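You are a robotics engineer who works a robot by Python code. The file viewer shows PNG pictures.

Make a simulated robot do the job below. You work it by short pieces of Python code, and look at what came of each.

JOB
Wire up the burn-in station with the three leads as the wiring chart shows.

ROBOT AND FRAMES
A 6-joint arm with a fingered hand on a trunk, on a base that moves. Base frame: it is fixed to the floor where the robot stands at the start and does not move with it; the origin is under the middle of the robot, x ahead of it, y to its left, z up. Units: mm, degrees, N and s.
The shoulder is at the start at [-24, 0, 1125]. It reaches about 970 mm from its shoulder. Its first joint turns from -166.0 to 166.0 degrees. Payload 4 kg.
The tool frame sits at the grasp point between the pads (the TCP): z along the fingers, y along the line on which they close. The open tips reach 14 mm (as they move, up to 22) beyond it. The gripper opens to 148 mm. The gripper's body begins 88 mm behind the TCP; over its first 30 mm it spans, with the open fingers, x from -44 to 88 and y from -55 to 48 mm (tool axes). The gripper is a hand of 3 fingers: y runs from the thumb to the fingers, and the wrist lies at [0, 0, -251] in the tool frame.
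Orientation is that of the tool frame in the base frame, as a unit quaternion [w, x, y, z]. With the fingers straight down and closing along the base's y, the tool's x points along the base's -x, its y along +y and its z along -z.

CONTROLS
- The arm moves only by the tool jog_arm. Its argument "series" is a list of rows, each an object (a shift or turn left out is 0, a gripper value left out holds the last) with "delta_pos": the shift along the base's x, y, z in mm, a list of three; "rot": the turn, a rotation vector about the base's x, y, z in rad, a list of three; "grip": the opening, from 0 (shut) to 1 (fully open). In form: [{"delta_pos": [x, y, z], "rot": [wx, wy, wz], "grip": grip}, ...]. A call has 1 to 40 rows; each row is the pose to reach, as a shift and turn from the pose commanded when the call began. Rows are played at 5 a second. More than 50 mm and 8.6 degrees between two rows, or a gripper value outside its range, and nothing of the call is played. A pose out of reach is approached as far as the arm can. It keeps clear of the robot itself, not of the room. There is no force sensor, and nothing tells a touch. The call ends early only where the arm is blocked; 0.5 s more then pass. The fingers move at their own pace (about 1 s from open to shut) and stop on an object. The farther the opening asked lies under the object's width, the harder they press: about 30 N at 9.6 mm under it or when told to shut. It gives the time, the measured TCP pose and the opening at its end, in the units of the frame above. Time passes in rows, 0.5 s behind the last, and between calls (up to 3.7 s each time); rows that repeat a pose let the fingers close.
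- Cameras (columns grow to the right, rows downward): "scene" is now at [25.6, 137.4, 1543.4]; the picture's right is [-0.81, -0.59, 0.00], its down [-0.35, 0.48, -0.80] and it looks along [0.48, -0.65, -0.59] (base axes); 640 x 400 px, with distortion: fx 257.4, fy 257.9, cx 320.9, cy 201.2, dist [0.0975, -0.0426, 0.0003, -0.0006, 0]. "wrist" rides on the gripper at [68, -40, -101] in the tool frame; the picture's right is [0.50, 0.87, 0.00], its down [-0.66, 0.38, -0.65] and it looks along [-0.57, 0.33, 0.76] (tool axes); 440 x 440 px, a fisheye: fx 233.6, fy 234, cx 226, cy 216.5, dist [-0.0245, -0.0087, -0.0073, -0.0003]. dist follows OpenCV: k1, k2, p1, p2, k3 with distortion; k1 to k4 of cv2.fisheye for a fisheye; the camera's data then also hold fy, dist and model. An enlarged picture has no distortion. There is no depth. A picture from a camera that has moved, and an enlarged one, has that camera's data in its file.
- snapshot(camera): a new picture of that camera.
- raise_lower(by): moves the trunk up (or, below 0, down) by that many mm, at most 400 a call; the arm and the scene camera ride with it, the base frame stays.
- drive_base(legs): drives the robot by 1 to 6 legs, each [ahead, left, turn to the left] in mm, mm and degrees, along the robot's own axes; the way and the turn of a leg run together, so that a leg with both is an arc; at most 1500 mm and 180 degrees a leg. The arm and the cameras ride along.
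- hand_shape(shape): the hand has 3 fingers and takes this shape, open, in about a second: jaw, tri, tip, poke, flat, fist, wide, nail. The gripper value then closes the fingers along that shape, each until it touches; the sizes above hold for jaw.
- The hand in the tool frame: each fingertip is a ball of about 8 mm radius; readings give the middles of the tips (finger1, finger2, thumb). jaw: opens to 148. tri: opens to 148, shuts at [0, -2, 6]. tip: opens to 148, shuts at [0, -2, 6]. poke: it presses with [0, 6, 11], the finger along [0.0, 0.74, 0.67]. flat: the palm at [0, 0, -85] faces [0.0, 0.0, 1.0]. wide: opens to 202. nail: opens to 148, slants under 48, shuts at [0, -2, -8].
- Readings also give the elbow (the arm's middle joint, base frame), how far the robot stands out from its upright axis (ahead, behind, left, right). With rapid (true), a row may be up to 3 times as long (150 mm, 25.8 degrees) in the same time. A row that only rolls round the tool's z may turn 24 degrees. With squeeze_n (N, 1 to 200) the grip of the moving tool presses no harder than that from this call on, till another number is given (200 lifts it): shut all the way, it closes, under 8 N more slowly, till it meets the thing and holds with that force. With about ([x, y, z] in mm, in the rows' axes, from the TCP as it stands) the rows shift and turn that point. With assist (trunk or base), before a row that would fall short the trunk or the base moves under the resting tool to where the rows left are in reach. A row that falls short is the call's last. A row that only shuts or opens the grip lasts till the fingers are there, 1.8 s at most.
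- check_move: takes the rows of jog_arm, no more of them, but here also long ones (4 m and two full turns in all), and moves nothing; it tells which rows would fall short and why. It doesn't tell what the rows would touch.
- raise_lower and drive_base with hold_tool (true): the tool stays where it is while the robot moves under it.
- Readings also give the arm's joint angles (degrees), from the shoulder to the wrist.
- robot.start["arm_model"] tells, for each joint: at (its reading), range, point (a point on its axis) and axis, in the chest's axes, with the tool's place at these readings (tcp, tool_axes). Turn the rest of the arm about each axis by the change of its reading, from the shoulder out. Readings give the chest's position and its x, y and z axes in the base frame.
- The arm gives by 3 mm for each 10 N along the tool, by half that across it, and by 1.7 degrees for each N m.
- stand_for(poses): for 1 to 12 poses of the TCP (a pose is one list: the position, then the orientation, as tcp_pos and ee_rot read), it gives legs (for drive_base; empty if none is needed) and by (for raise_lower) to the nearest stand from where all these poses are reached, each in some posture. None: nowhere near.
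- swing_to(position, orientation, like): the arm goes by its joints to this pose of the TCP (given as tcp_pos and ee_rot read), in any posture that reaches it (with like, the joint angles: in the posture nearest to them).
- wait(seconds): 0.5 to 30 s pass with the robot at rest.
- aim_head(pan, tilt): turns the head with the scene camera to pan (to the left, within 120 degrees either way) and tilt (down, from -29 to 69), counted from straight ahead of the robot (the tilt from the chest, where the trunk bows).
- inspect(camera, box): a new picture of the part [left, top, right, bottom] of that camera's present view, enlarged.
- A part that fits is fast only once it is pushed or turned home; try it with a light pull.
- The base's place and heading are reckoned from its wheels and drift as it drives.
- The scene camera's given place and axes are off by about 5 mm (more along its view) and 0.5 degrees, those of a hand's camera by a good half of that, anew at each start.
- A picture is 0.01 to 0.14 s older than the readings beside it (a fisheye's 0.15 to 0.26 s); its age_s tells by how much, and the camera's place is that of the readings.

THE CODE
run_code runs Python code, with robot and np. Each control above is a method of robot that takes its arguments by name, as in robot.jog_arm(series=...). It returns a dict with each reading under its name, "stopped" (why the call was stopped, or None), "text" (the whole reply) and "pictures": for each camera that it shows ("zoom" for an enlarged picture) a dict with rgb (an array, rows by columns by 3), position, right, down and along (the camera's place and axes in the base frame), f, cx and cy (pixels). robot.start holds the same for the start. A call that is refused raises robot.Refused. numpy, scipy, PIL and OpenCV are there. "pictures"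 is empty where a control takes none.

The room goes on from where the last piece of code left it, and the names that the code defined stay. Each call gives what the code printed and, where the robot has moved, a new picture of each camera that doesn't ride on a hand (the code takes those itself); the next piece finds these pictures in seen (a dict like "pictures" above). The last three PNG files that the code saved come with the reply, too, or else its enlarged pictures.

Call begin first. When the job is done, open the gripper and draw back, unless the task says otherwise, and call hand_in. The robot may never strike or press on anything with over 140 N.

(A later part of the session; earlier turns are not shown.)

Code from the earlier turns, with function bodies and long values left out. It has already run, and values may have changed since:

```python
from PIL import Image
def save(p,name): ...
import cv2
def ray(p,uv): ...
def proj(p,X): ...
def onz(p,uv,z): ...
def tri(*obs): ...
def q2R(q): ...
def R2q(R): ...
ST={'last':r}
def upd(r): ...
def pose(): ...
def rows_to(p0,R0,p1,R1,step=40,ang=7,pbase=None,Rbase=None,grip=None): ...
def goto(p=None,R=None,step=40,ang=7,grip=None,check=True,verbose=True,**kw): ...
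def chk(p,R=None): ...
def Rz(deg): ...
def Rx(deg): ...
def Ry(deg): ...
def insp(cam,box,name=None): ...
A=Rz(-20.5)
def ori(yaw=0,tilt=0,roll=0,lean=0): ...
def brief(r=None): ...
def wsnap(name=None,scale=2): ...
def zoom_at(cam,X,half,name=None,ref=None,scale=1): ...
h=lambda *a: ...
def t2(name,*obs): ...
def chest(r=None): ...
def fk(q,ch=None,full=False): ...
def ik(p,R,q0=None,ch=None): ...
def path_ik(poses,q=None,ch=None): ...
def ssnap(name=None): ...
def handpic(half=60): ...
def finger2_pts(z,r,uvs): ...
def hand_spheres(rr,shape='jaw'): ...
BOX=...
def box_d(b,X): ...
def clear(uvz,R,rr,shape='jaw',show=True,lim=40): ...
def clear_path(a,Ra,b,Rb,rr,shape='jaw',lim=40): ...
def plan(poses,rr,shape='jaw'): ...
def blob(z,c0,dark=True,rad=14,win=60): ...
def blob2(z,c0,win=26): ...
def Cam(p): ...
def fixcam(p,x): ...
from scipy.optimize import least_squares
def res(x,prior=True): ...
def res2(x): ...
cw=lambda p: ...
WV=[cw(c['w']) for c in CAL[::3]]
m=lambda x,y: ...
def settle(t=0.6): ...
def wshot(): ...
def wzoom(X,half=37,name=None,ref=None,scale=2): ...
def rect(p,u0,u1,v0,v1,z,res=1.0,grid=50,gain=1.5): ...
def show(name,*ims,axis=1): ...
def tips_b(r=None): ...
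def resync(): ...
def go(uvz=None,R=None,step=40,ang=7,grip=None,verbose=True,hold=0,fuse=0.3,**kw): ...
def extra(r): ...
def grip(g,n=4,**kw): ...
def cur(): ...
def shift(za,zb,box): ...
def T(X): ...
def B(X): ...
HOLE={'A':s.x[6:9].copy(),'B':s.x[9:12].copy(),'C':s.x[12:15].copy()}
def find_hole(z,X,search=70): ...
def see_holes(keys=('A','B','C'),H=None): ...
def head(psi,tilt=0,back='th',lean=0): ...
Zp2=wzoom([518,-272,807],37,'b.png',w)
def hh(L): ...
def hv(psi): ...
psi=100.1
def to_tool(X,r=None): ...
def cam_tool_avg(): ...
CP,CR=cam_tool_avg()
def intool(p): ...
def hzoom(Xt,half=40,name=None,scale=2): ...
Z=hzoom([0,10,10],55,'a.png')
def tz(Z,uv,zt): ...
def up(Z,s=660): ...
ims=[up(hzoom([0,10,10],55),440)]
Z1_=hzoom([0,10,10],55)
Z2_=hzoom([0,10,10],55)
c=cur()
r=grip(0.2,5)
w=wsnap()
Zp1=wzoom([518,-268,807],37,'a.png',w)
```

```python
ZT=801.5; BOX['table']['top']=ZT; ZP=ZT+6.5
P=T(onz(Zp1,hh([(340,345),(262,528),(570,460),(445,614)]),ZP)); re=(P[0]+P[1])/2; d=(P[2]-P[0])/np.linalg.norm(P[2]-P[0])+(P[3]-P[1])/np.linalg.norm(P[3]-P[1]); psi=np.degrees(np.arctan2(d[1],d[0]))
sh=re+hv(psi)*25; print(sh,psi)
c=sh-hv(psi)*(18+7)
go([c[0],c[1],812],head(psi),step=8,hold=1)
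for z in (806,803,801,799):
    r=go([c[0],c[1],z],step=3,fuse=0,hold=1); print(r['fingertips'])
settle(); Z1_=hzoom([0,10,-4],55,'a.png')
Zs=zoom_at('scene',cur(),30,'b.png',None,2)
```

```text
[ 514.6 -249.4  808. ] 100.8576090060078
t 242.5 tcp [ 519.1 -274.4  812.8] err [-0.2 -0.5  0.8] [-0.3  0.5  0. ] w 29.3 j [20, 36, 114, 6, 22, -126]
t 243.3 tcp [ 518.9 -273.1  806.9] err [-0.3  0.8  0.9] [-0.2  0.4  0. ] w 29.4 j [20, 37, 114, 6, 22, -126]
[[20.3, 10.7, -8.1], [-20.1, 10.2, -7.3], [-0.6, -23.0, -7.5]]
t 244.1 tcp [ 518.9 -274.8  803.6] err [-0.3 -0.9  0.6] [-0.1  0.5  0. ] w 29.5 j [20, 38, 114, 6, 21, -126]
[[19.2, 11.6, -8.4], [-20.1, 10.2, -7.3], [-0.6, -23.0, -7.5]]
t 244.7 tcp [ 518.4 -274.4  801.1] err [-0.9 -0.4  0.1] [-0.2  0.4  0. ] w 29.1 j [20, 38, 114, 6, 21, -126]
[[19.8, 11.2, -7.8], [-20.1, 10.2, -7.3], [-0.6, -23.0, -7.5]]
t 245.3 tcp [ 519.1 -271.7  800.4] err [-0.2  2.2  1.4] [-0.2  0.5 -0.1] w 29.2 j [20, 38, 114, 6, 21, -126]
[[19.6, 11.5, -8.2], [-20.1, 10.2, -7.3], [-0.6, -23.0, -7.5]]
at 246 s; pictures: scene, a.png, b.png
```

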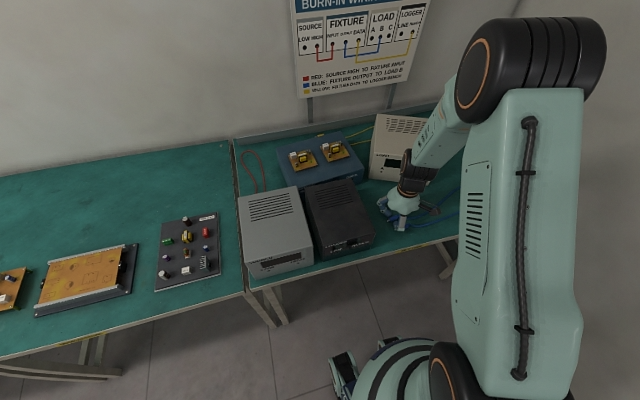

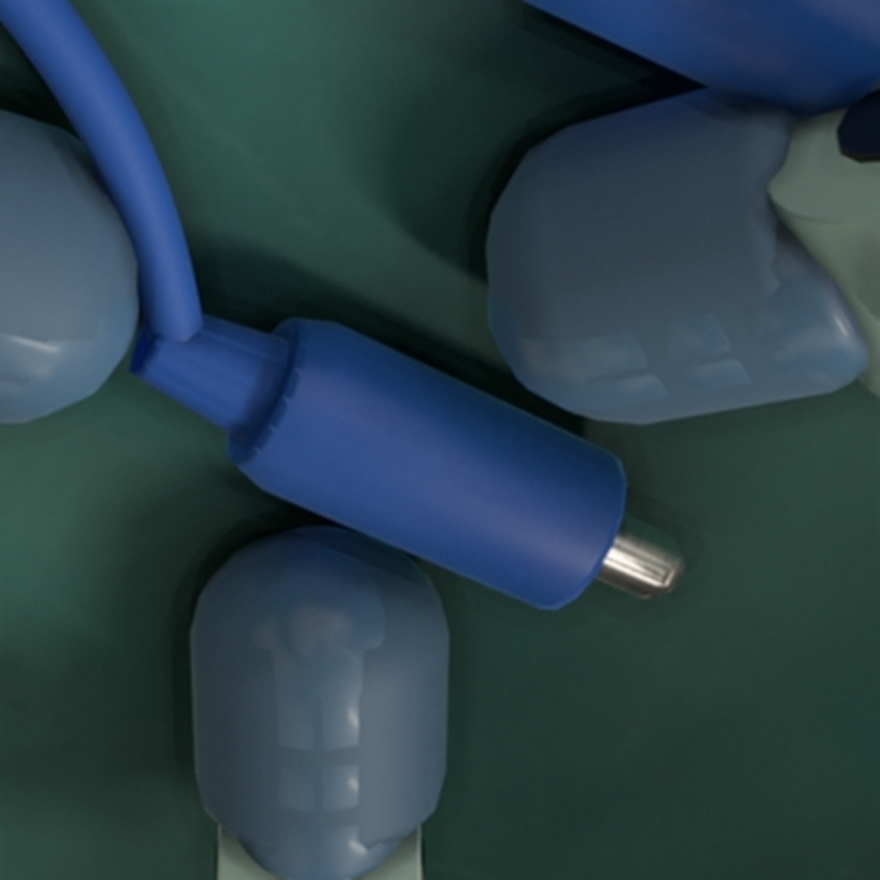

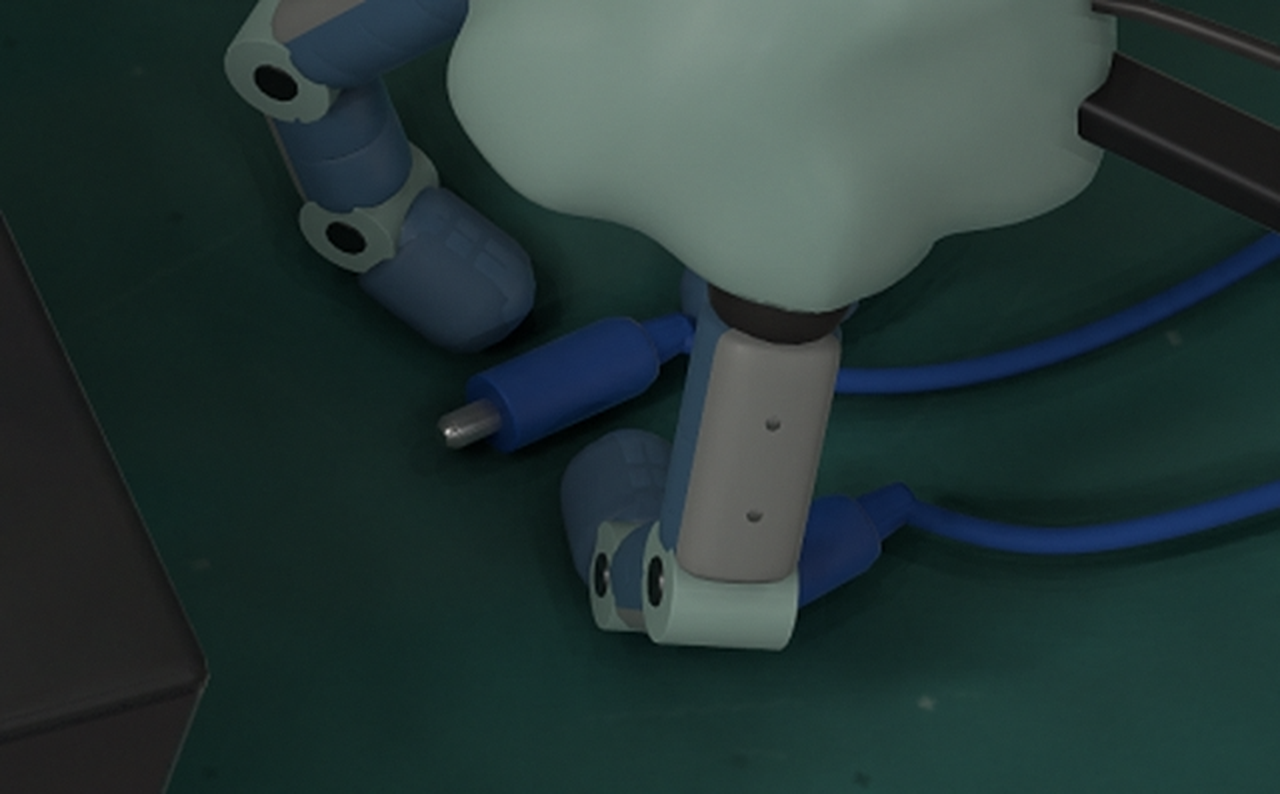

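```python
r=go([c[0],c[1],797.5],step=3,fuse=0,hold=1); print(r['fingertips'])
r=go([c[0],c[1],798.5],step=3,fuse=0,hold=1); print(r['fingertips'])
r=grip(0,6,squeeze_n=5)
settle(); Z1_=hzoom([0,10,-4],55)
r=go([c[0],c[1],815],step=6,fuse=0,hold=1); print(r['fingertips'])
settle(); Z2_=hzoom([0,10,-4],55)
show('a.png',up(Z1_),up(Z2_))
Zs=zoom_at('scene',cur(),30,'b.png',None,2)
```

```text
t 247.2 tcp [ 519.2 -271.6  800. ] err [-0.   2.3  2.5] [-0.2  0.5 -0.1] w 29.3 j [20, 38, 114, 6, 21, -126]
[[19.3, 11.9, -8.3], [-19.0, 11.4, -9.0], [-0.6, -23.0, -7.5]]
t 247.7 tcp [ 519.5 -271.4  800.1] err [0.2 2.5 1.6] [-0.2  0.5  0. ] w 29.5 j [20, 38, 114, 6, 21, -126]
[[20.2, 10.6, -8.0], [-20.4, 11.7, -7.8], [-0.6, -23.0, -7.5]]
w 12.4 [[11.6, 5.4, -8.8], [-13.3, 6.1, -8.7], [-0.6, -12.3, -8.5]] tcp [ 519.1 -273.7  799.9]
t 250.6 tcp [ 518.5 -273.1  815.1] err [-0.7  0.8  0.1] [-0.2  0.4  0. ] w 12.1 j [20, 36, 115, 6, 22, -126]
[[11.9, 6.1, -8.5], [-13.0, 6.9, -8.2], [0.3, -13.4, -8.4]]
at 251 s; pictures: scene, a.png, b.png
```

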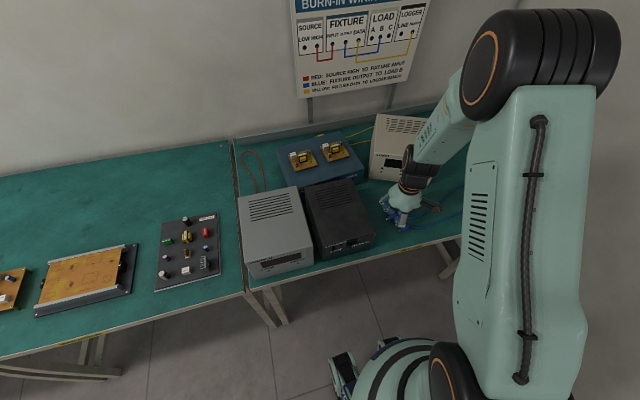

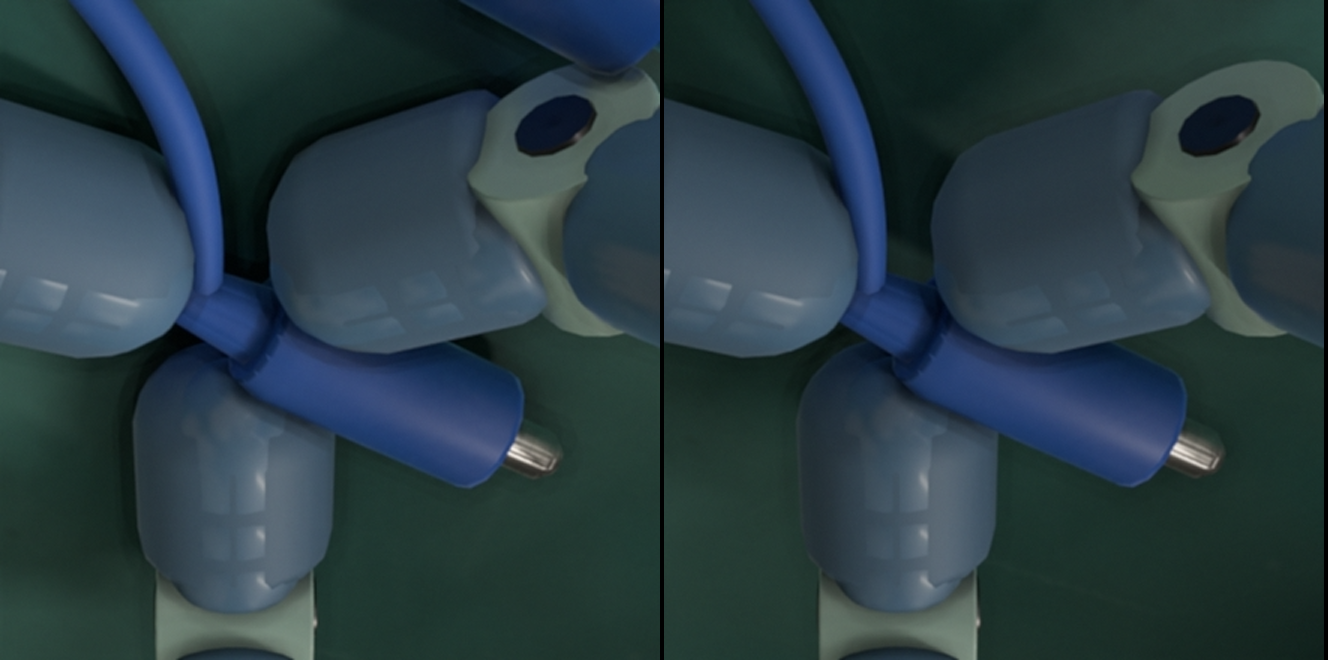

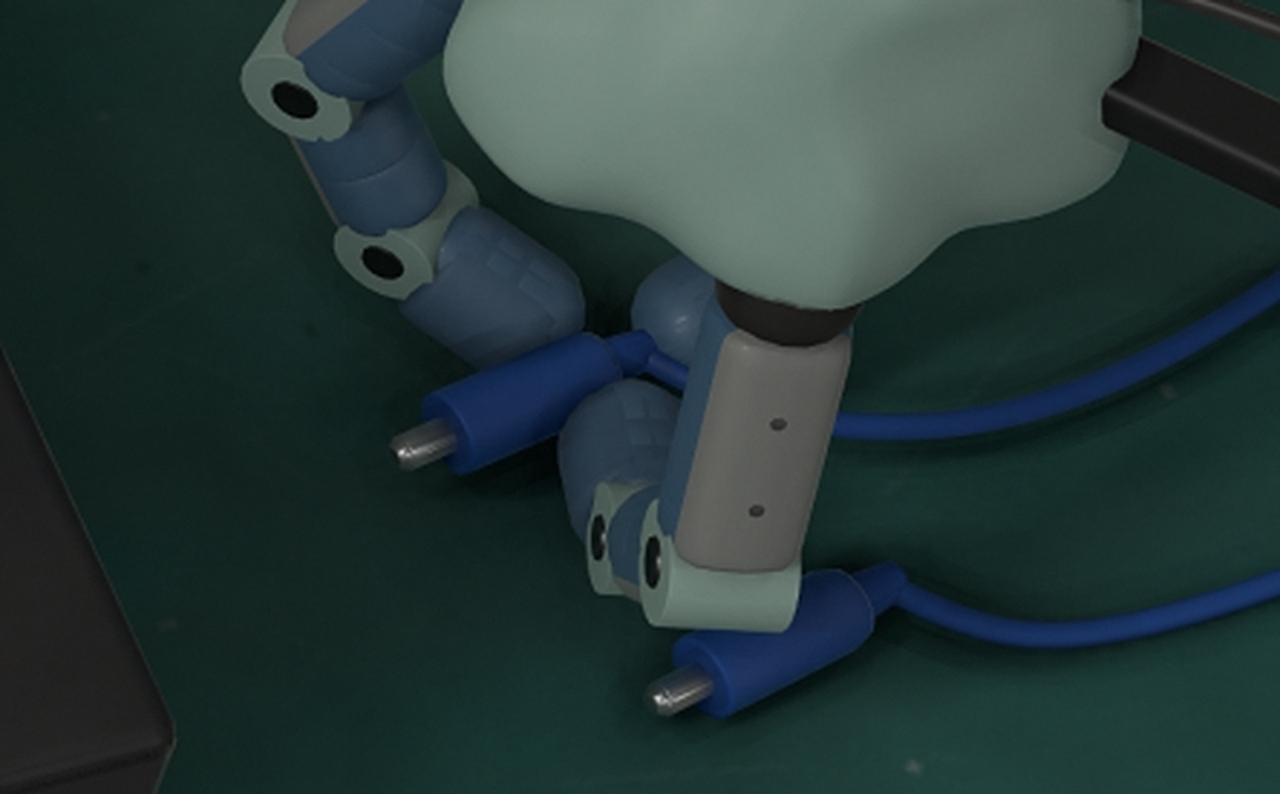

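```python
def colmask(Z,col,s=2):
    im=cv2.resize(Z['rgb'],None,fx=s,fy=s,interpolation=cv2.INTER_CUBIC).astype(np.float32); im=cv2.GaussianBlur(im,(0,0),1.0*s/2+0.5)
    R_,G_,B_=im[...,0],im[...,1],im[...,2]
    if col=='blue': f=(B_-G_)/(B_+12)-0.36
    elif col=='red': f=(R_-G_)/(R_+12)-0.30
    else: f=(np.minimum(R_,G_*1.25)-B_)/(R_+12)-0.38
    return f>0
def edge_pts(Z,col,s=2):
    m=colmask(Z,col,s).astype(np.uint8); m=cv2.morphologyEx(m,cv2.MORPH_OPEN,np.ones((3,3)))
    cs,_=cv2.findContours(m,cv2.RETR_EXTERNAL,cv2.CHAIN_APPROX_NONE)
    P=np.vstack([c[:,0] for c in cs if len(c)>60]).astype(float); H,W=m.shape
    P=P[(P[:,0]>2)&(P[:,1]>2)&(P[:,0]<W-3)&(P[:,1]<H-3)]
    return ((P+0.5)/s-0.5)[::3]
PROF={'body':[(0,6.2),(-0.3,6.5),(-25,6.5),(-28,5.4)],'relief':[(-28,4.3),(-37.5,2.6)],'pin':[(0,2.5),(8,2.5),(9.3,1.4)]}
ang=np.linspace(0,2*np.pi,48,endpoint=False)
def rev_pts(o,d,prof):
    e1=np.cross(d,[0,0,1.]);e1/=np.linalg.norm(e1);e2=np.cross(d,e1)
    return np.vstack([o+d*s_+r_*(np.outer(np.cos(ang),e1)+np.outer(np.sin(ang),e2)) for s_,r_ in prof])
def pproj(Z,X):
    Y=(X-Z['position']); zc=Y@Z['along']; return np.c_[Z['f']*(Y@Z['right'])/zc+Z['cx'],Z['f']*(Y@Z['down'])/zc+Z['cy']]
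from scipy.spatial import ConvexHull
def sdist(P,uv):
    eq=ConvexHull(uv).equations; return (P@eq[:,:2].T+eq[:,2]).max(1)
def dirv(yaw,pitch): 
    y,p=np.radians(yaw),np.radians(pitch); return np.array([np.cos(p)*np.cos(y),np.cos(p)*np.sin(y),np.sin(p)])
def fit_sil(Z,P,x0,model,prior,stages=(25,10,4,2)):
    x=np.array(x0,float)
    def dist(x,P): return np.min([sdist(P,pproj(Z,pts)) for pts in model(x)[:2]],0)
    for sg in stages:
        Q=P[np.abs(dist(x,P))<2.2*sg]
        def f(x):
            d=dist(x,Q); d=np.sign(d)*np.sqrt(np.log1p((d/(sg/2))**2))
            return np.r_[d*0.35*(sg/2 if sg<3 else 1),prior(x)]
        x=least_squares(f,x,diff_step=None,x_scale=1.0).x
    return x,Q,dist(x,Q)
def draw(Z,parts,Q=None,s=2,col=(255,255,0)):
    im=cv2.resize(Z['rgb'],None,fx=s,fy=s,interpolation=cv2.INTER_CUBIC); im=(255*(im/255.)**0.75).astype(np.uint8)
    for pts in parts:
        uv=pproj(Z,pts); hl=uv[ConvexHull(uv).vertices]
        cv2.polylines(im,[np.round(((hl+0.5)*s-0.5)*8).astype(np.int32)],True,col,1,cv2.LINE_AA,3)
    if Q is not None:
        for q in Q[::3]: cv2.circle(im,tuple(int(round(t)) for t in (q+0.5)*s-0.5),1,(255,0,0),-1)
    return im
def round_model(x): 
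    o=np.array(x[:3]); d=dirv(x[3],x[4]); return [rev_pts(o,d,PROF[k]) for k in ('body','relief','pin')]
Zt=intool(Z2_); P=edge_pts(Zt,'blue')
def pr_hand(x,xc=-0.5):
    d=dirv(x[3],x[4]); pin=x[:3]+d*(6.5-x[1])/d[1]
    return [(pin[0]-xc)/0.5,(pin[2]+8)/2,(x[3]-90)/6,x[4]/6]
x,Q,dd=fit_sil(Zt,P,[0,30,-8,90,0],round_model,pr_hand); print(x.round(2).tolist(),len(Q),dd.std())
Image.fromarray(draw(Zt,round_model(x),Q)).save('a.png')
x2,Q,dd=fit_sil(Zt,P,x,round_model,lambda x:[0.01*(x[2]+8)]); print('free',x2.round(2).tolist(),dd.std())
```

```text
[-2.94, 30.74, -4.54, 94.96, 4.97] 256 1.7775747427808615
free [-6.64, 34.63, -0.16, 91.62, 0.49] 1.7400499576329658
at 251 s; pictures: a.png
```

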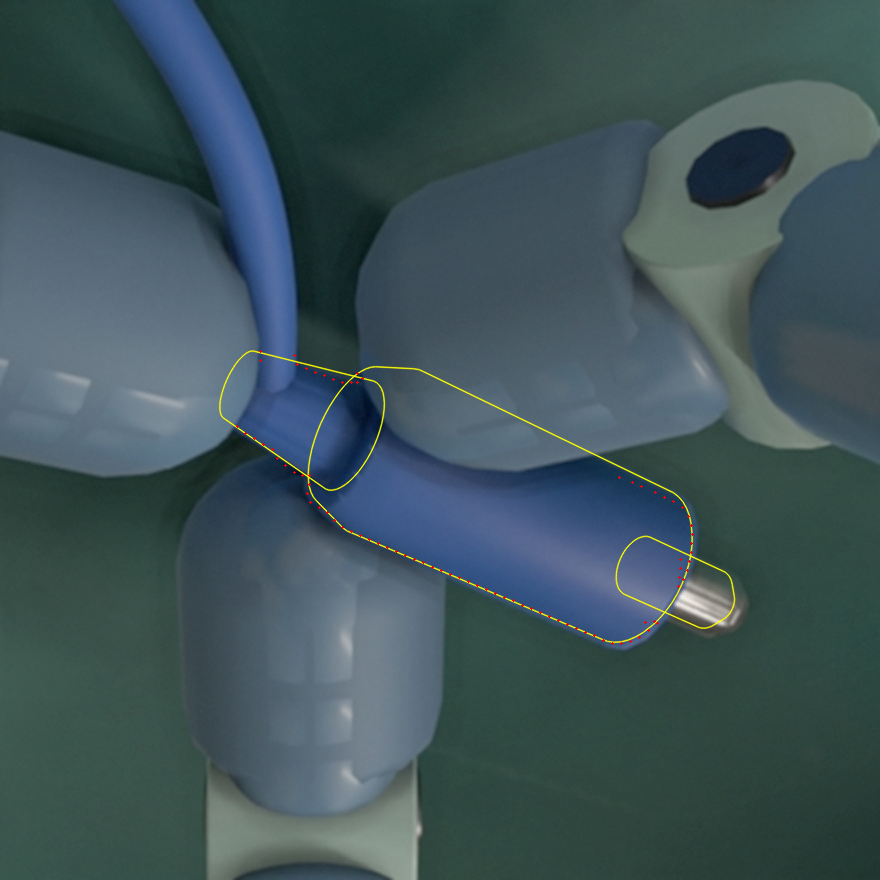

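```python
from scipy.ndimage import map_coordinates
def finger_mask_pts(Zt,r,shape='nail'):
    rr=np.mean([np.hypot(t[0],t[1]) for t in r['fingertips']]); S,N=hand_spheres(rr,shape)
    return S[[i for i,n in enumerate(N) if n[0] in 'ft' and n!='flange']]
def occluded(Z,X,S):
    if S is None: return np.zeros(len(X),bool)
    o=Z['position']; V=X-o; L=np.linalg.norm(V,axis=1); D=V/L[:,None]; C=S[:,:3]-o
    t=D@C.T; d2=(C**2).sum(1)[None]-t**2
    return ((d2<(S[:,3]+1.0)[None]**2)&(t<L[:,None]-2)).any(1)
def edges_along(Z,parts,rng,S=None,spacing=4,thr=1.2):
    im=cv2.GaussianBlur(Z['rgb'].astype(np.float32),(0,0),0.9); im=60*np.log(im+25); H,W=im.shape[:2]
    uvs=[pproj(Z,p) for p in parts]; out=[]
    for k,(pts,uv) in enumerate(zip(parts,uvs)):
        vi=ConvexHull(uv).vertices; hl=uv[vi]; X3=pts[vi]; n=len(vi)
        seg=np.linalg.norm(np.roll(hl,-1,0)-hl,axis=1); cs=np.r_[0,np.cumsum(seg)]
        ss=np.arange(0,cs[-1],spacing); i=np.searchsorted(cs,ss,side='right')-1; t=((ss-cs[i])/seg[i])[:,None]
        p=hl[i]*(1-t)+hl[(i+1)%n]*t; X=X3[i]*(1-t)+X3[(i+1)%n]*t; tg=(hl[(i+1)%n]-hl[i])/seg[i][:,None]; nr=np.c_[tg[:,1],-tg[:,0]]
        ok=~occluded(Z,X,S)&(p[:,0]>rng+1)&(p[:,1]>rng+1)&(p[:,0]<W-rng-2)&(p[:,1]<H-rng-2)
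        for j,u2 in enumerate(uvs):
            if j!=k: ok&=sdist(p,u2)>2.5
        ds=np.arange(-rng,rng+0.01,0.25)
        for pp,nn,tt in zip(p[ok],nr[ok],tg[ok]):
            prof=0
            for a in (-1.5,0,1.5):
                q=pp+a*tt+ds[:,None]*nn; prof=prof+np.stack([map_coordinates(im[...,c],[q[:,1],q[:,0]],order=1) for c in range(3)],1)/3
            g=np.linalg.norm(np.gradient(prof,0.25,axis=0),axis=1); g2=g*np.exp(-(ds/rng)**2*0.7); m=g2.argmax()
            if g[m]>thr and 0<m<len(ds)-1: out.append([*(pp+ds[m]*nn),k])
    return np.array(out)
def fit_edges(Zs,x0,model,prior,S=None,rngs=(10,6,3),w=0.25):
    x=np.array(x0,float)
    for rng in rngs:
        Es=[edges_along(Z,model(x),rng,S) for Z in Zs]
        def dist(x):
            parts=model(x); return np.concatenate([sdist(E[E[:,2]==k,:2],pproj(Z,parts[k])) for Z,E in zip(Zs,Es) for k in range(len(parts))])
        sg=max(rng/4,0.8)
        def f(x):
            d=dist(x); return np.r_[np.sign(d)*np.sqrt(np.log1p((d/sg)**2))*w*2,prior(x)]
        so=least_squares(f,x); x=so.x
    return x,Es,dist(x),np.sqrt(np.diag(np.linalg.pinv(so.jac.T@so.jac)))
# dimensions from the unoccluded bench picture Zp2 and the picture of the first pair
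def dim_model(x):
    o=B([x[0],x[1],ZP]); d=A@dirv(x[2],0); R_,L1,L2,r2,r3,L3,r4,pr,pl,pt,ptr=x[3:]
    return [rev_pts(o,d,p) for p in ([(0,R_-0.3),(-0.3,R_),(-L1,R_),(-L2,r2)],[(-L2,r3),(-L3,r4)],[(0,pr),(pl-pt,pr),(pl,ptr)])]
d0=np.array([6.5,25,28,5.4,4.3,37.5,2.6,2.5,9.3,1.3,1.4])
x,Es,dd,sd=fit_edges([Zp2],np.r_[517.6,-257.6,100,d0],dim_model,lambda x:(x[3:]-d0)/1.0); print(x.round(2).tolist(),np.median(np.abs(dd)))
a=draw(Zp2,dim_model(x),Es[0][:,:2])
x,Es,dd,sd=fit_edges([Z],np.r_[519.2,-254.5,100,d0],dim_model,lambda x:(x[3:]-d0)/1.0,rngs=(14,10,6,3)); print(x.round(2).tolist(),np.median(np.abs(dd)))
show('a.png',a[100:800,200:750],draw(Z,dim_model(x),Es[0][:,:2])[100:800,200:800])
```

```text
[517.27, -257.53, 100.01, 6.54, 24.24, 27.31, 5.36, 4.26, 36.28, 2.5, 2.73, 8.17, 1.91, 1.0] 0.10053319630355873
[518.12, -256.02, 99.68, 5.48, 24.58, 27.5, 4.8, 3.33, 35.78, 1.73, 1.14, 8.65, 1.25, 1.14] 0.40822919213373154
at 251 s; pictures: a.png
```

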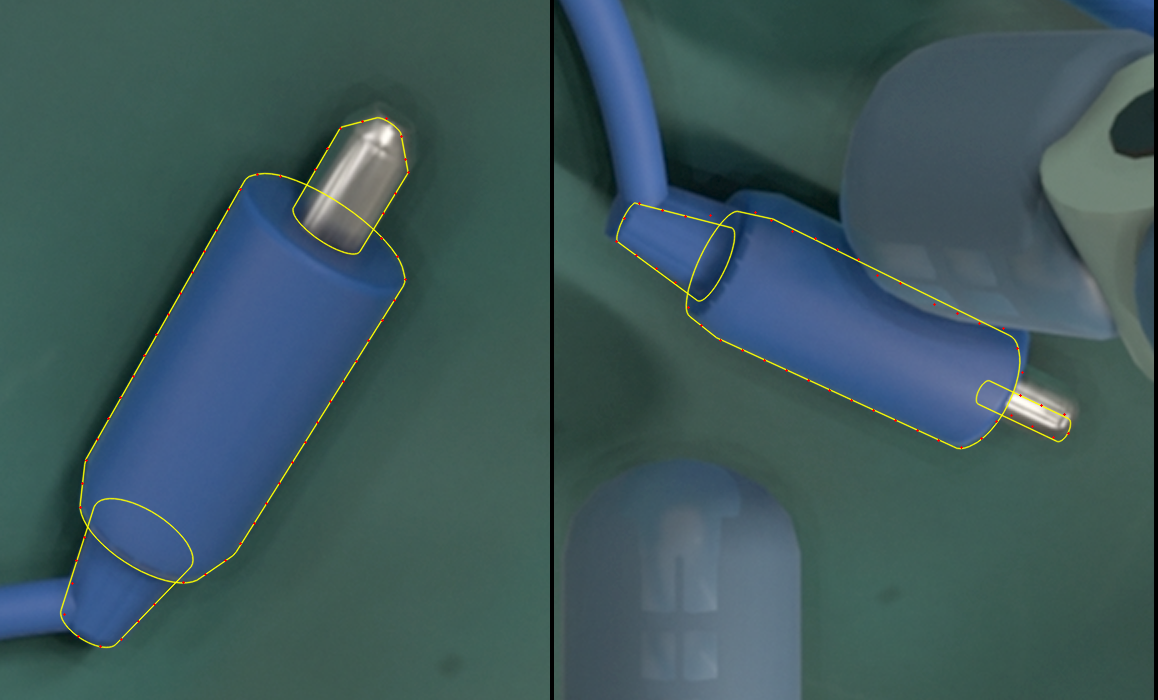

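```python
PROF={'body':[(0,6.24),(-0.3,6.54),(-24.24,6.54),(-27.3,5.36)],'relief':[(-27.3,4.26),(-36.3,2.5)],'pin':[(0,2.73),(6.3,2.73),(8.2,1.0)]}
PINL=8.2
def fit_manual(Z,picks,x0,model,prior):
    def f(x):
        parts=model(x); return np.r_[np.concatenate([sdist(hh(p),pproj(Z,parts[k])) for k,p in picks.items()])/1.5,prior(x)]
    return least_squares(f,x0).x
picks={0:[(347,533),(480,588),(610,645),(624,650),(660,625),(697,520),(590,456),(680,493),(305,495)],1:[(236,428),(300,478),(298,364),(350,378)],2:[(747,612),(690,626),(722,637)]}
x=fit_manual(Zt,picks,[0,30,-8,90,0],round_model,pr_hand); print(x.round(2).tolist())
Sf=finger_mask_pts(Zt,ST['last'])
x,Es,dd,sd=fit_edges([Zt],x,round_model,pr_hand,Sf,rngs=(4,3)); print(x.round(2).tolist(),np.median(np.abs(dd)),sd.round(2).tolist())
x2,Es2,dd,sd=fit_edges([Zt],x,round_model,lambda x:[0.01*(x[2]+8)],Sf,rngs=(3,3)); print('free',x2.round(2).tolist(),np.median(np.abs(dd)),sd.round(2).tolist())
Image.fromarray(draw(Zt,round_model(x2),Es2[0][:,:2])).save('a.png')
```

```text
[-0.05, 29.45, -8.56, 87.85, -4.29]
[-0.42, 29.43, -8.23, 89.43, -3.01] 0.28660928813258124 [0.27, 0.25, 0.34, 0.61, 0.81]
free [-0.7, 29.74, -7.89, 88.74, -3.88] 0.2894168609919632 [0.34, 0.34, 0.43, 0.84, 1.11]
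at 251 s; pictures: a.png
```

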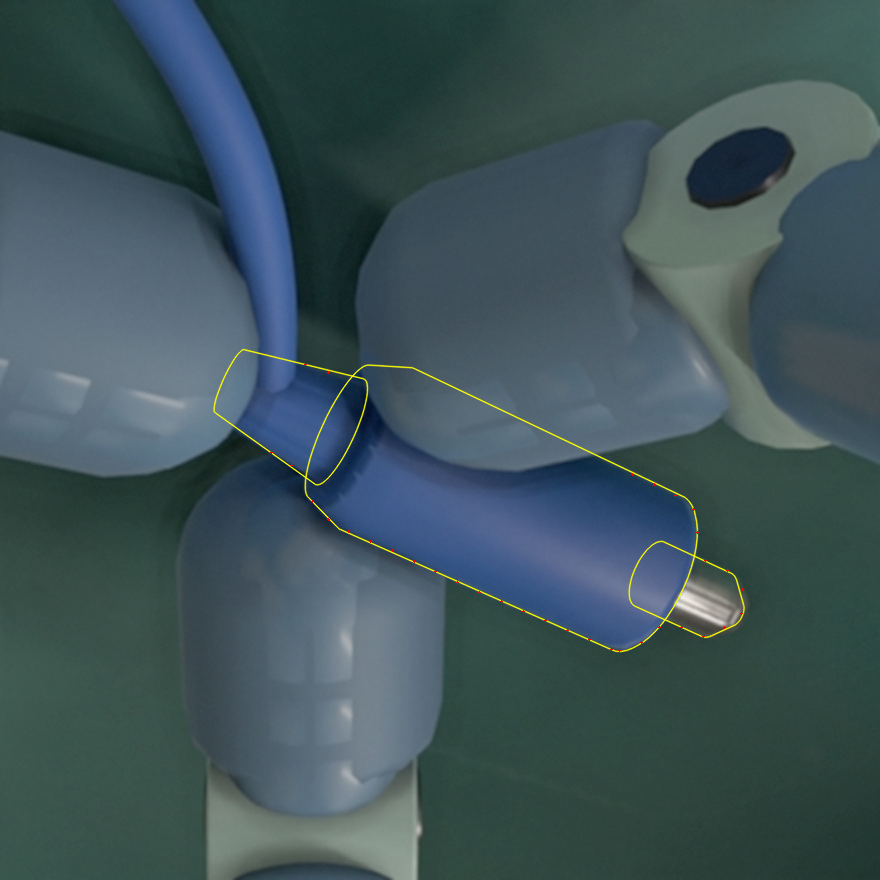

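```python
XP=x.copy()
def track(x0,name=None,half=55,ctr=(0,16,-6),rngs=(10,6,3),model=None,prior=None,shape='nail'):
    model=model or round_model
    r=settle(); Zw=hzoom(list(ctr),half); Zt=intool(Zw); Sf=finger_mask_pts(Zt,r,shape); ft=r['fingertips']
    xc=(ft[0][0]+ft[1][0])/2
    x,Es,dd,sd=fit_edges([Zt],x0,model,prior or (lambda x:pr_hand(x,xc)),Sf,rngs=rngs)
    print('plug in hand',x.round(2).tolist(),'med',round(float(np.median(np.abs(dd))),2),'n',len(dd),'tips',ft)
    im=draw(Zt,model(x),Es[0][:,:2])
    if name: Image.fromarray(im).save(name)
    return x,Zw,im
r=grip(0,4,squeeze_n=10)
XP,Zw,im=track(XP,'a.png')
```

```text
w 11.4 [[11.0, 5.4, -9.0], [-11.7, 6.1, -9.2], [-0.2, -12.9, -9.4]] tcp [ 518.9 -273.2  815. ]
plug in hand [-0.43, 29.42, -7.97, 89.56, -1.36] med 0.37 n 93 tips [[11.0, 5.4, -9.0], [-11.7, 6.1, -9.2], [-0.2, -12.9, -9.4]]
at 253 s; pictures: scene, a.png
```

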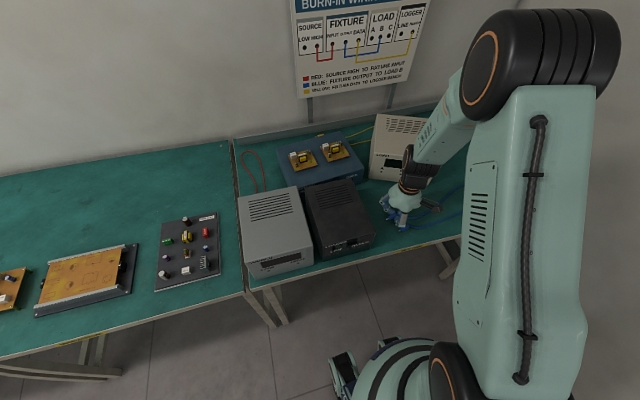

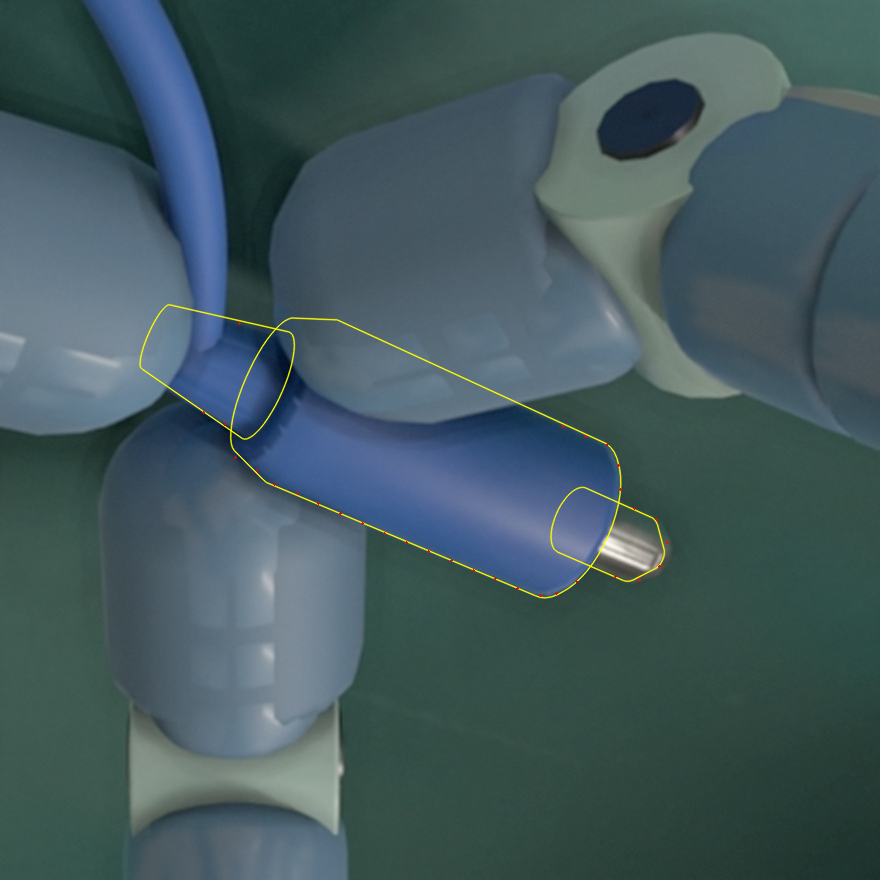

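```python
PROF['pin']=[(0,2.73),(6.5,2.73),(8.5,1.0)]; PINL=8.5
def tip_t(x): return np.array(x[:3])+dirv(x[3],x[4])*PINL
dv=HOLE['A']-HOLE['C']; PSI_L=np.degrees(np.arctan2(-dv[0],dv[1])); print(PSI_L)
def tcp_for(tip_b,R,xt): return np.array(tip_b)-(A.T@R)@xt
Rb=head(PSI_L)
tgt=tcp_for(HOLE['B']-hv(PSI_L)*25,Rb,tip_t(XP)); print(tgt)
c=cur()
P=[([c[0],c[1],850],ST['cR']),([550,-295,850],head(37)),(tgt-hv(PSI_L)*15,Rb),(tgt,Rb)]
plan(P,14,'nail')
go(*P[0],step=10); go(*P[1],step=15,ang=6); go(*P[2],step=15,ang=6); go(*P[3],step=8,hold=1)
XP,Zw,im=track(XP,'a.png')
w=wsnap('b.png')
Zs=zoom_at('scene',cur()+hv(PSI_L)*20,55,'c.png',None,2)
```

```text
-25.466231387066703
[ 596.  -317.   836.6]
[ 519.3 -273.9  850. ] [  20.4   31.6    0.   115.2    5.7   26.3 -126.1] True
   clear {'table': (12.1, 'f2.2')}
[ 550. -295.  850.] [ 21.5  34.8   0.  107.8   5.5  30.4 -63. ] True
   clear {}
[ 582.5 -310.5  836.6] [21.7 39.8  0.  99.7  5.1 33.6 -0.2] True
   clear {'load': (29.2, 'palm'), 'table': (33.8, 'f1.2')}
[ 596.  -317.   836.6] [21.8 41.3  0.  96.2  4.8 35.5 -0.1] True
   clear {'load': (14.2, 'palm'), 'table': (33.8, 'f1.2')}
t 253.9 tcp [ 519.6 -273.2  850.5] err [0.3 0.8 0.5] [-0.2  0.3  0. ] w 11.4 j [20, 31, 115, 5, 27, -125]
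t 256.5 tcp [ 550.  -294.5  849.6] err [-0.   0.5 -0.4] [-0.4 -0.   0.1] w 11.3 j [21, 35, 108, 5, 30, -62]
t 259.0 tcp [ 582.7 -309.8  835.2] err [ 0.2  0.7 -1.4] [ 0.2 -0.   0. ] w 11.5 j [22, 40, 100, 5, 34, 0]
t 259.8 tcp [ 594.8 -315.7  836.6] err [-1.3  1.2 -0. ] [ 0.2 -0.   0.1] w 11.2 j [22, 41, 97, 5, 35, 0]
plug in hand [0.01, 29.16, -8.77, 89.02, -2.33] med 0.48 n 93 tips [[11.0, 5.4, -9.0], [-11.7, 6.1, -9.2], [0.3, -12.0, -9.4]]
at 260 s; pictures: scene, a.png, b.png, c.png
```

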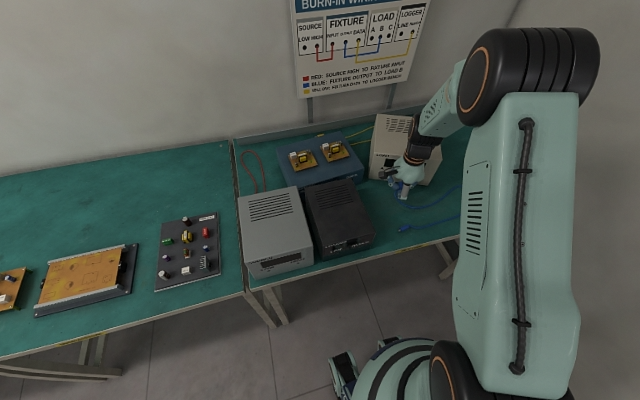

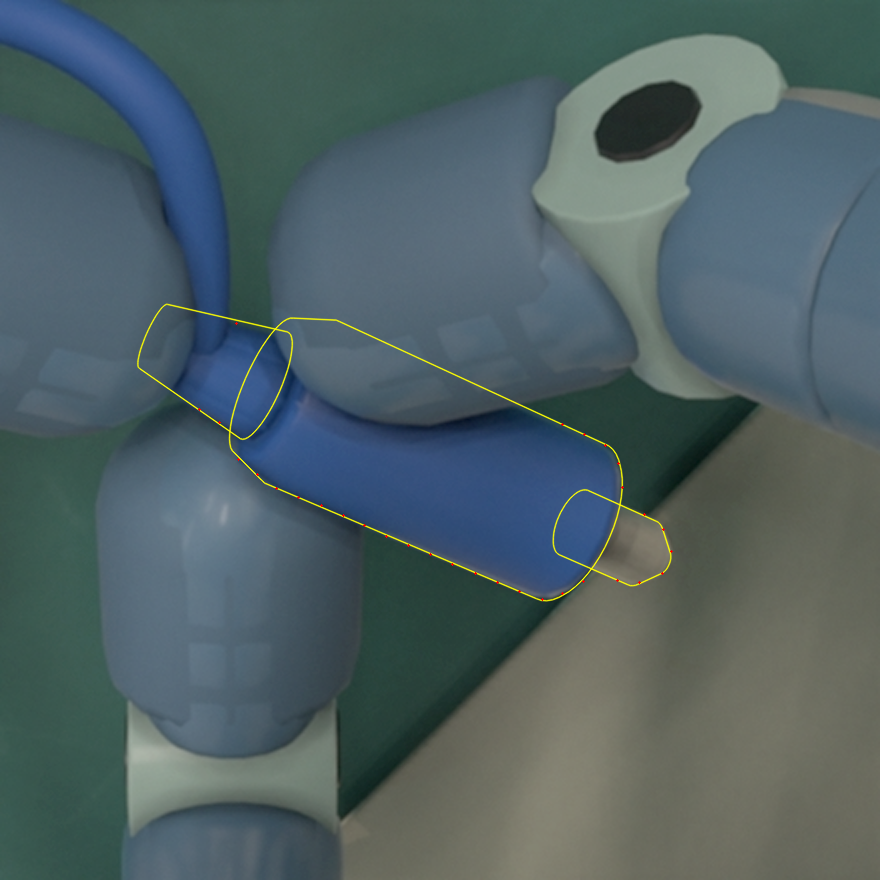

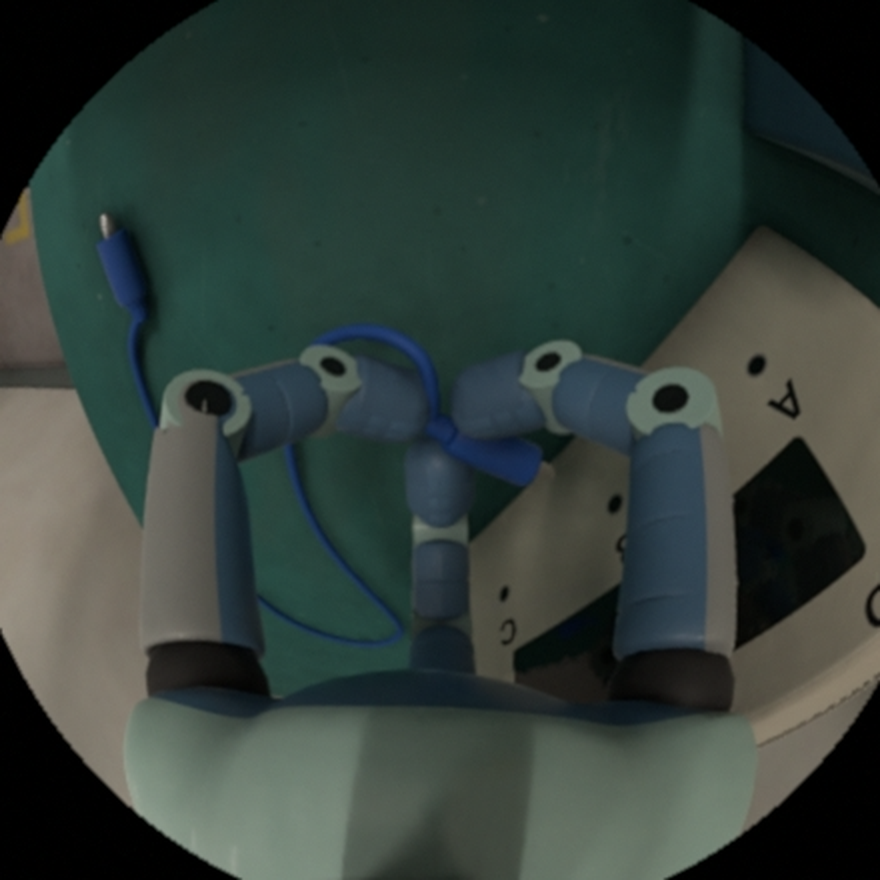

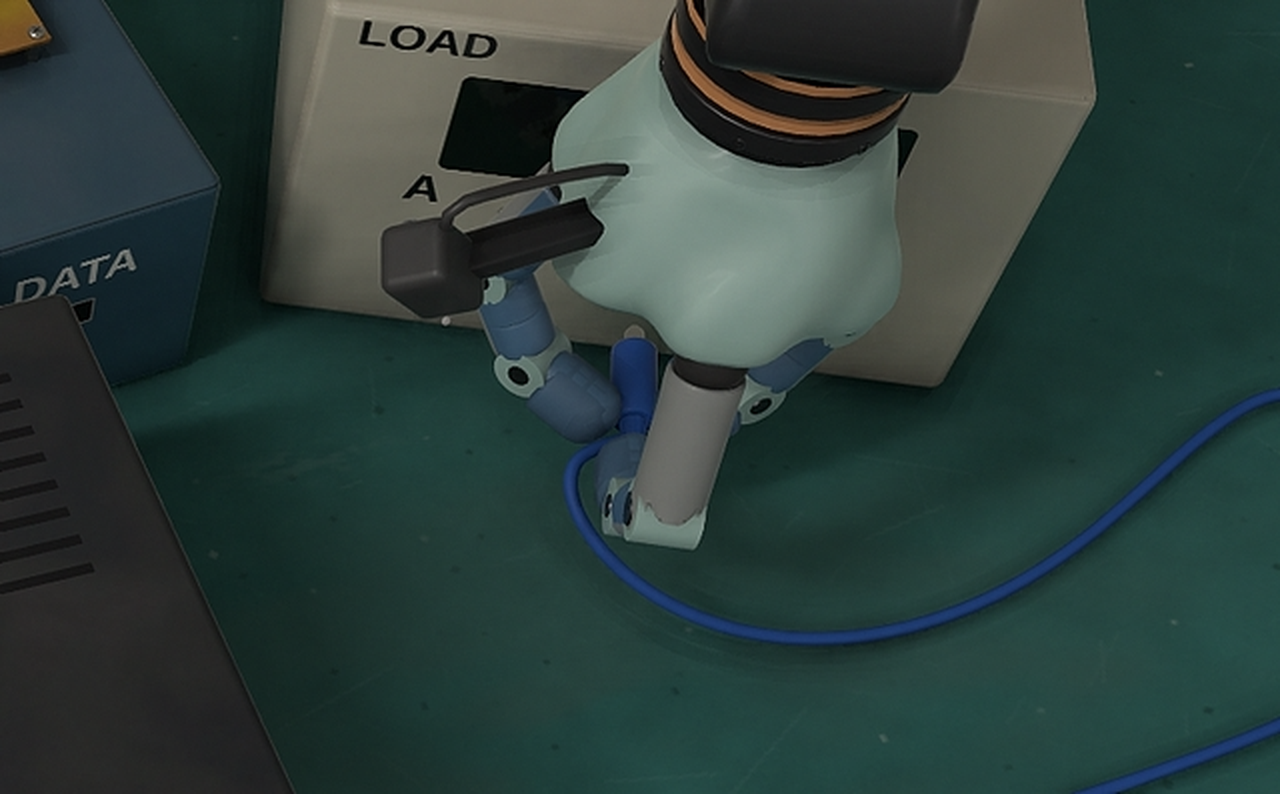

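```python
def pnp_t(obs,R_tb):
    # obs: list of (zoom picture, pixel, bench point); returns t with X_tool = R_tb@X_b + t
    M=np.zeros((3,3));b=np.zeros(3);L=[]
    for Zz,uv,X in obs:
        d=ray(intool(Zz),uv); Pm=np.eye(3)-np.outer(d,d); M+=Pm; b+=Pm@(CP-R_tb@X); L.append((Pm,X))
    t=np.linalg.solve(M,b); return t,[round(float(np.linalg.norm(Pm@(R_tb@X+t-CP))),2) for Pm,X in L]
def R_tb(Zz): return CR@Cam(Zz).T@A
o,t=see_holes(); show('a.png',t)
Rt=R_tb(o['B'][0]); tt,e=pnp_t([(o[k][0],o[k][1],HOLE[k]) for k in o],Rt); print('B in tool',Rt@HOLE['B']+tt,e,'by readings',to_tool(HOLE['B']),'tip',tip_t(XP))
n=hv(PSI_L)
def onplane(p,uv,X0,n):
    d=ray(p,uv)@A; o_=T(p['position']); d=np.atleast_2d(d); r_=o_+d*(((X0-o_)@n)/(d@n))[:,None]; return r_[0] if len(r_)==1 else r_
print('scene: top corners, bottom corners',onplane(Zs,hh([(1095,103),(330,15),(938,386),(263,300)]),HOLE['B'],n))
for k,(a,b) in {0:((135,232),(322,248))}.items(): print(onplane(WV[0],[(135,232),(322,248),(160,174),(299,182)],HOLE['B'],n))
```

```text
B in tool [-0.1 65.3 -9.2] [0.09, 0.08, 0.1] by readings [-1.3 64.7 -8. ] tip [ 0.2 37.7 -9.1]
scene: top corners, bottom corners [[ 612.2 -429.4  930.7]
 [ 699.9 -245.1  926.7]
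 [ 612.6 -428.5  808. ]
 [ 700.  -244.9  804.2]]
[[ 608.9 -436.3  925.6]
 [ 697.9 -249.3  933.7]
 [ 609.7 -434.6  804.4]
 [ 700.8 -243.3  796.8]]
at 261 s; pictures: scene, a.png
```

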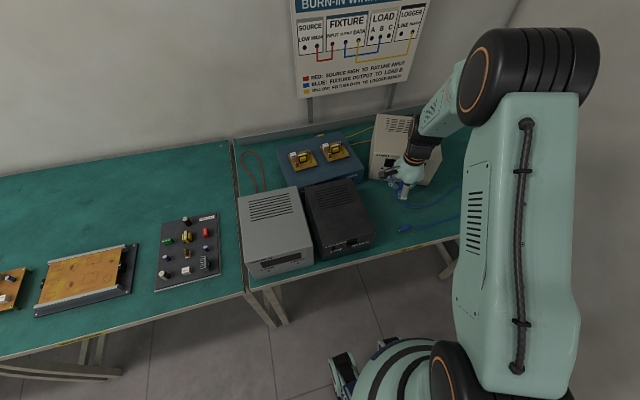

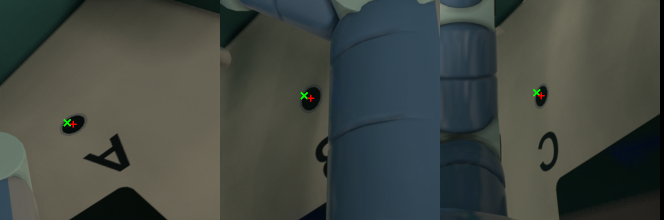

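```python
def hole_in_tool(key,keys,H,guess_shift=None,name=None):
    settle(); w=wsnap(); obs=[];tl=[]
    for k in keys:
        z=cw(zoom_at('wrist',H[k],37,None,w)); uv,ax=find_hole(z,H[k],50); im=z['rgb'].copy()
        if uv is not None and np.linalg.norm(uv-proj(z,B(H[k])))<35:
            cv2.drawMarker(im,tuple(int(x) for x in uv),(255,0,0),cv2.MARKER_CROSS,12,1); obs.append((z,uv,H[k]))
        tl.append(im)
    if name: show(name,*tl)
    Rt=R_tb(obs[0][0]); tt,e=pnp_t(obs,Rt)
    return Rt@H[key]+tt,Rt,e
def gap(key,keys,H,psi,xt,name=None):
    X,Rt,e=hole_in_tool(key,keys,H,name=name); v=Rt.T@(X-xt); n=hv(psi); l=hv(psi+90)
    print('hole minus tip: ahead %.2f left %.2f up %.2f'%(v@n,v@l,v[2]),'res',e); return v
def retilt(R,pt):
    # new TCP so that the tool point pt stays where it is
    return cur()+(A.T@ST['cR'])@pt-(A.T@R)@pt
XT=np.array([-0.1,37.8,-8.8])
Rb=head(PSI_L,3)
v=gap('B','ABC',HOLE,PSI_L,XT)
go(retilt(Rb,XT)+v-hv(PSI_L)*8,Rb,step=6,fuse=0,hold=1)
v=gap('B','ABC',HOLE,PSI_L,XT)
go(cur()+v-hv(PSI_L)*2.5,Rb,step=3,fuse=0,hold=1)
v=gap('B','ABC',HOLE,PSI_L,XT,'b.png')
XP,Zw,im=track(XP,'a.png',half=45,ctr=(0,24,-8)); print(tip_t(XP))
```

```text
hole minus tip: ahead 27.55 left 0.09 up 0.48 res [0.08, 0.08, 0.1]
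t 262.9 tcp [ 613.8 -324.6  834.3] err [-0.   0.5 -0.8] [-0.1 -0.1  0.2] w 11.2 j [22, 42, 95, 5, 33, 0]
hole minus tip: ahead 7.35 left 0.35 up 0.13 res [0.04, 0.04]
t 264.4 tcp [ 618.  -327.8  836.4] err [-0.4 -0.9  1.2] [-0.1 -0.1  0.2] w 11.2 j [22, 42, 94, 5, 34, 0]
hole minus tip: ahead 2.51 left 0.60 up -1.09 res [0.01, 0.01]
plug in hand [0.28, 28.83, -9.09, 87.57, -4.45] med 0.37 n 115 tips [[11.0, 5.4, -9.0], [-11.7, 6.1, -9.2], [0.3, -12.0, -9.4]]
[ 0.6 37.3 -9.7]
at 266 s; pictures: scene, b.png, a.png
```

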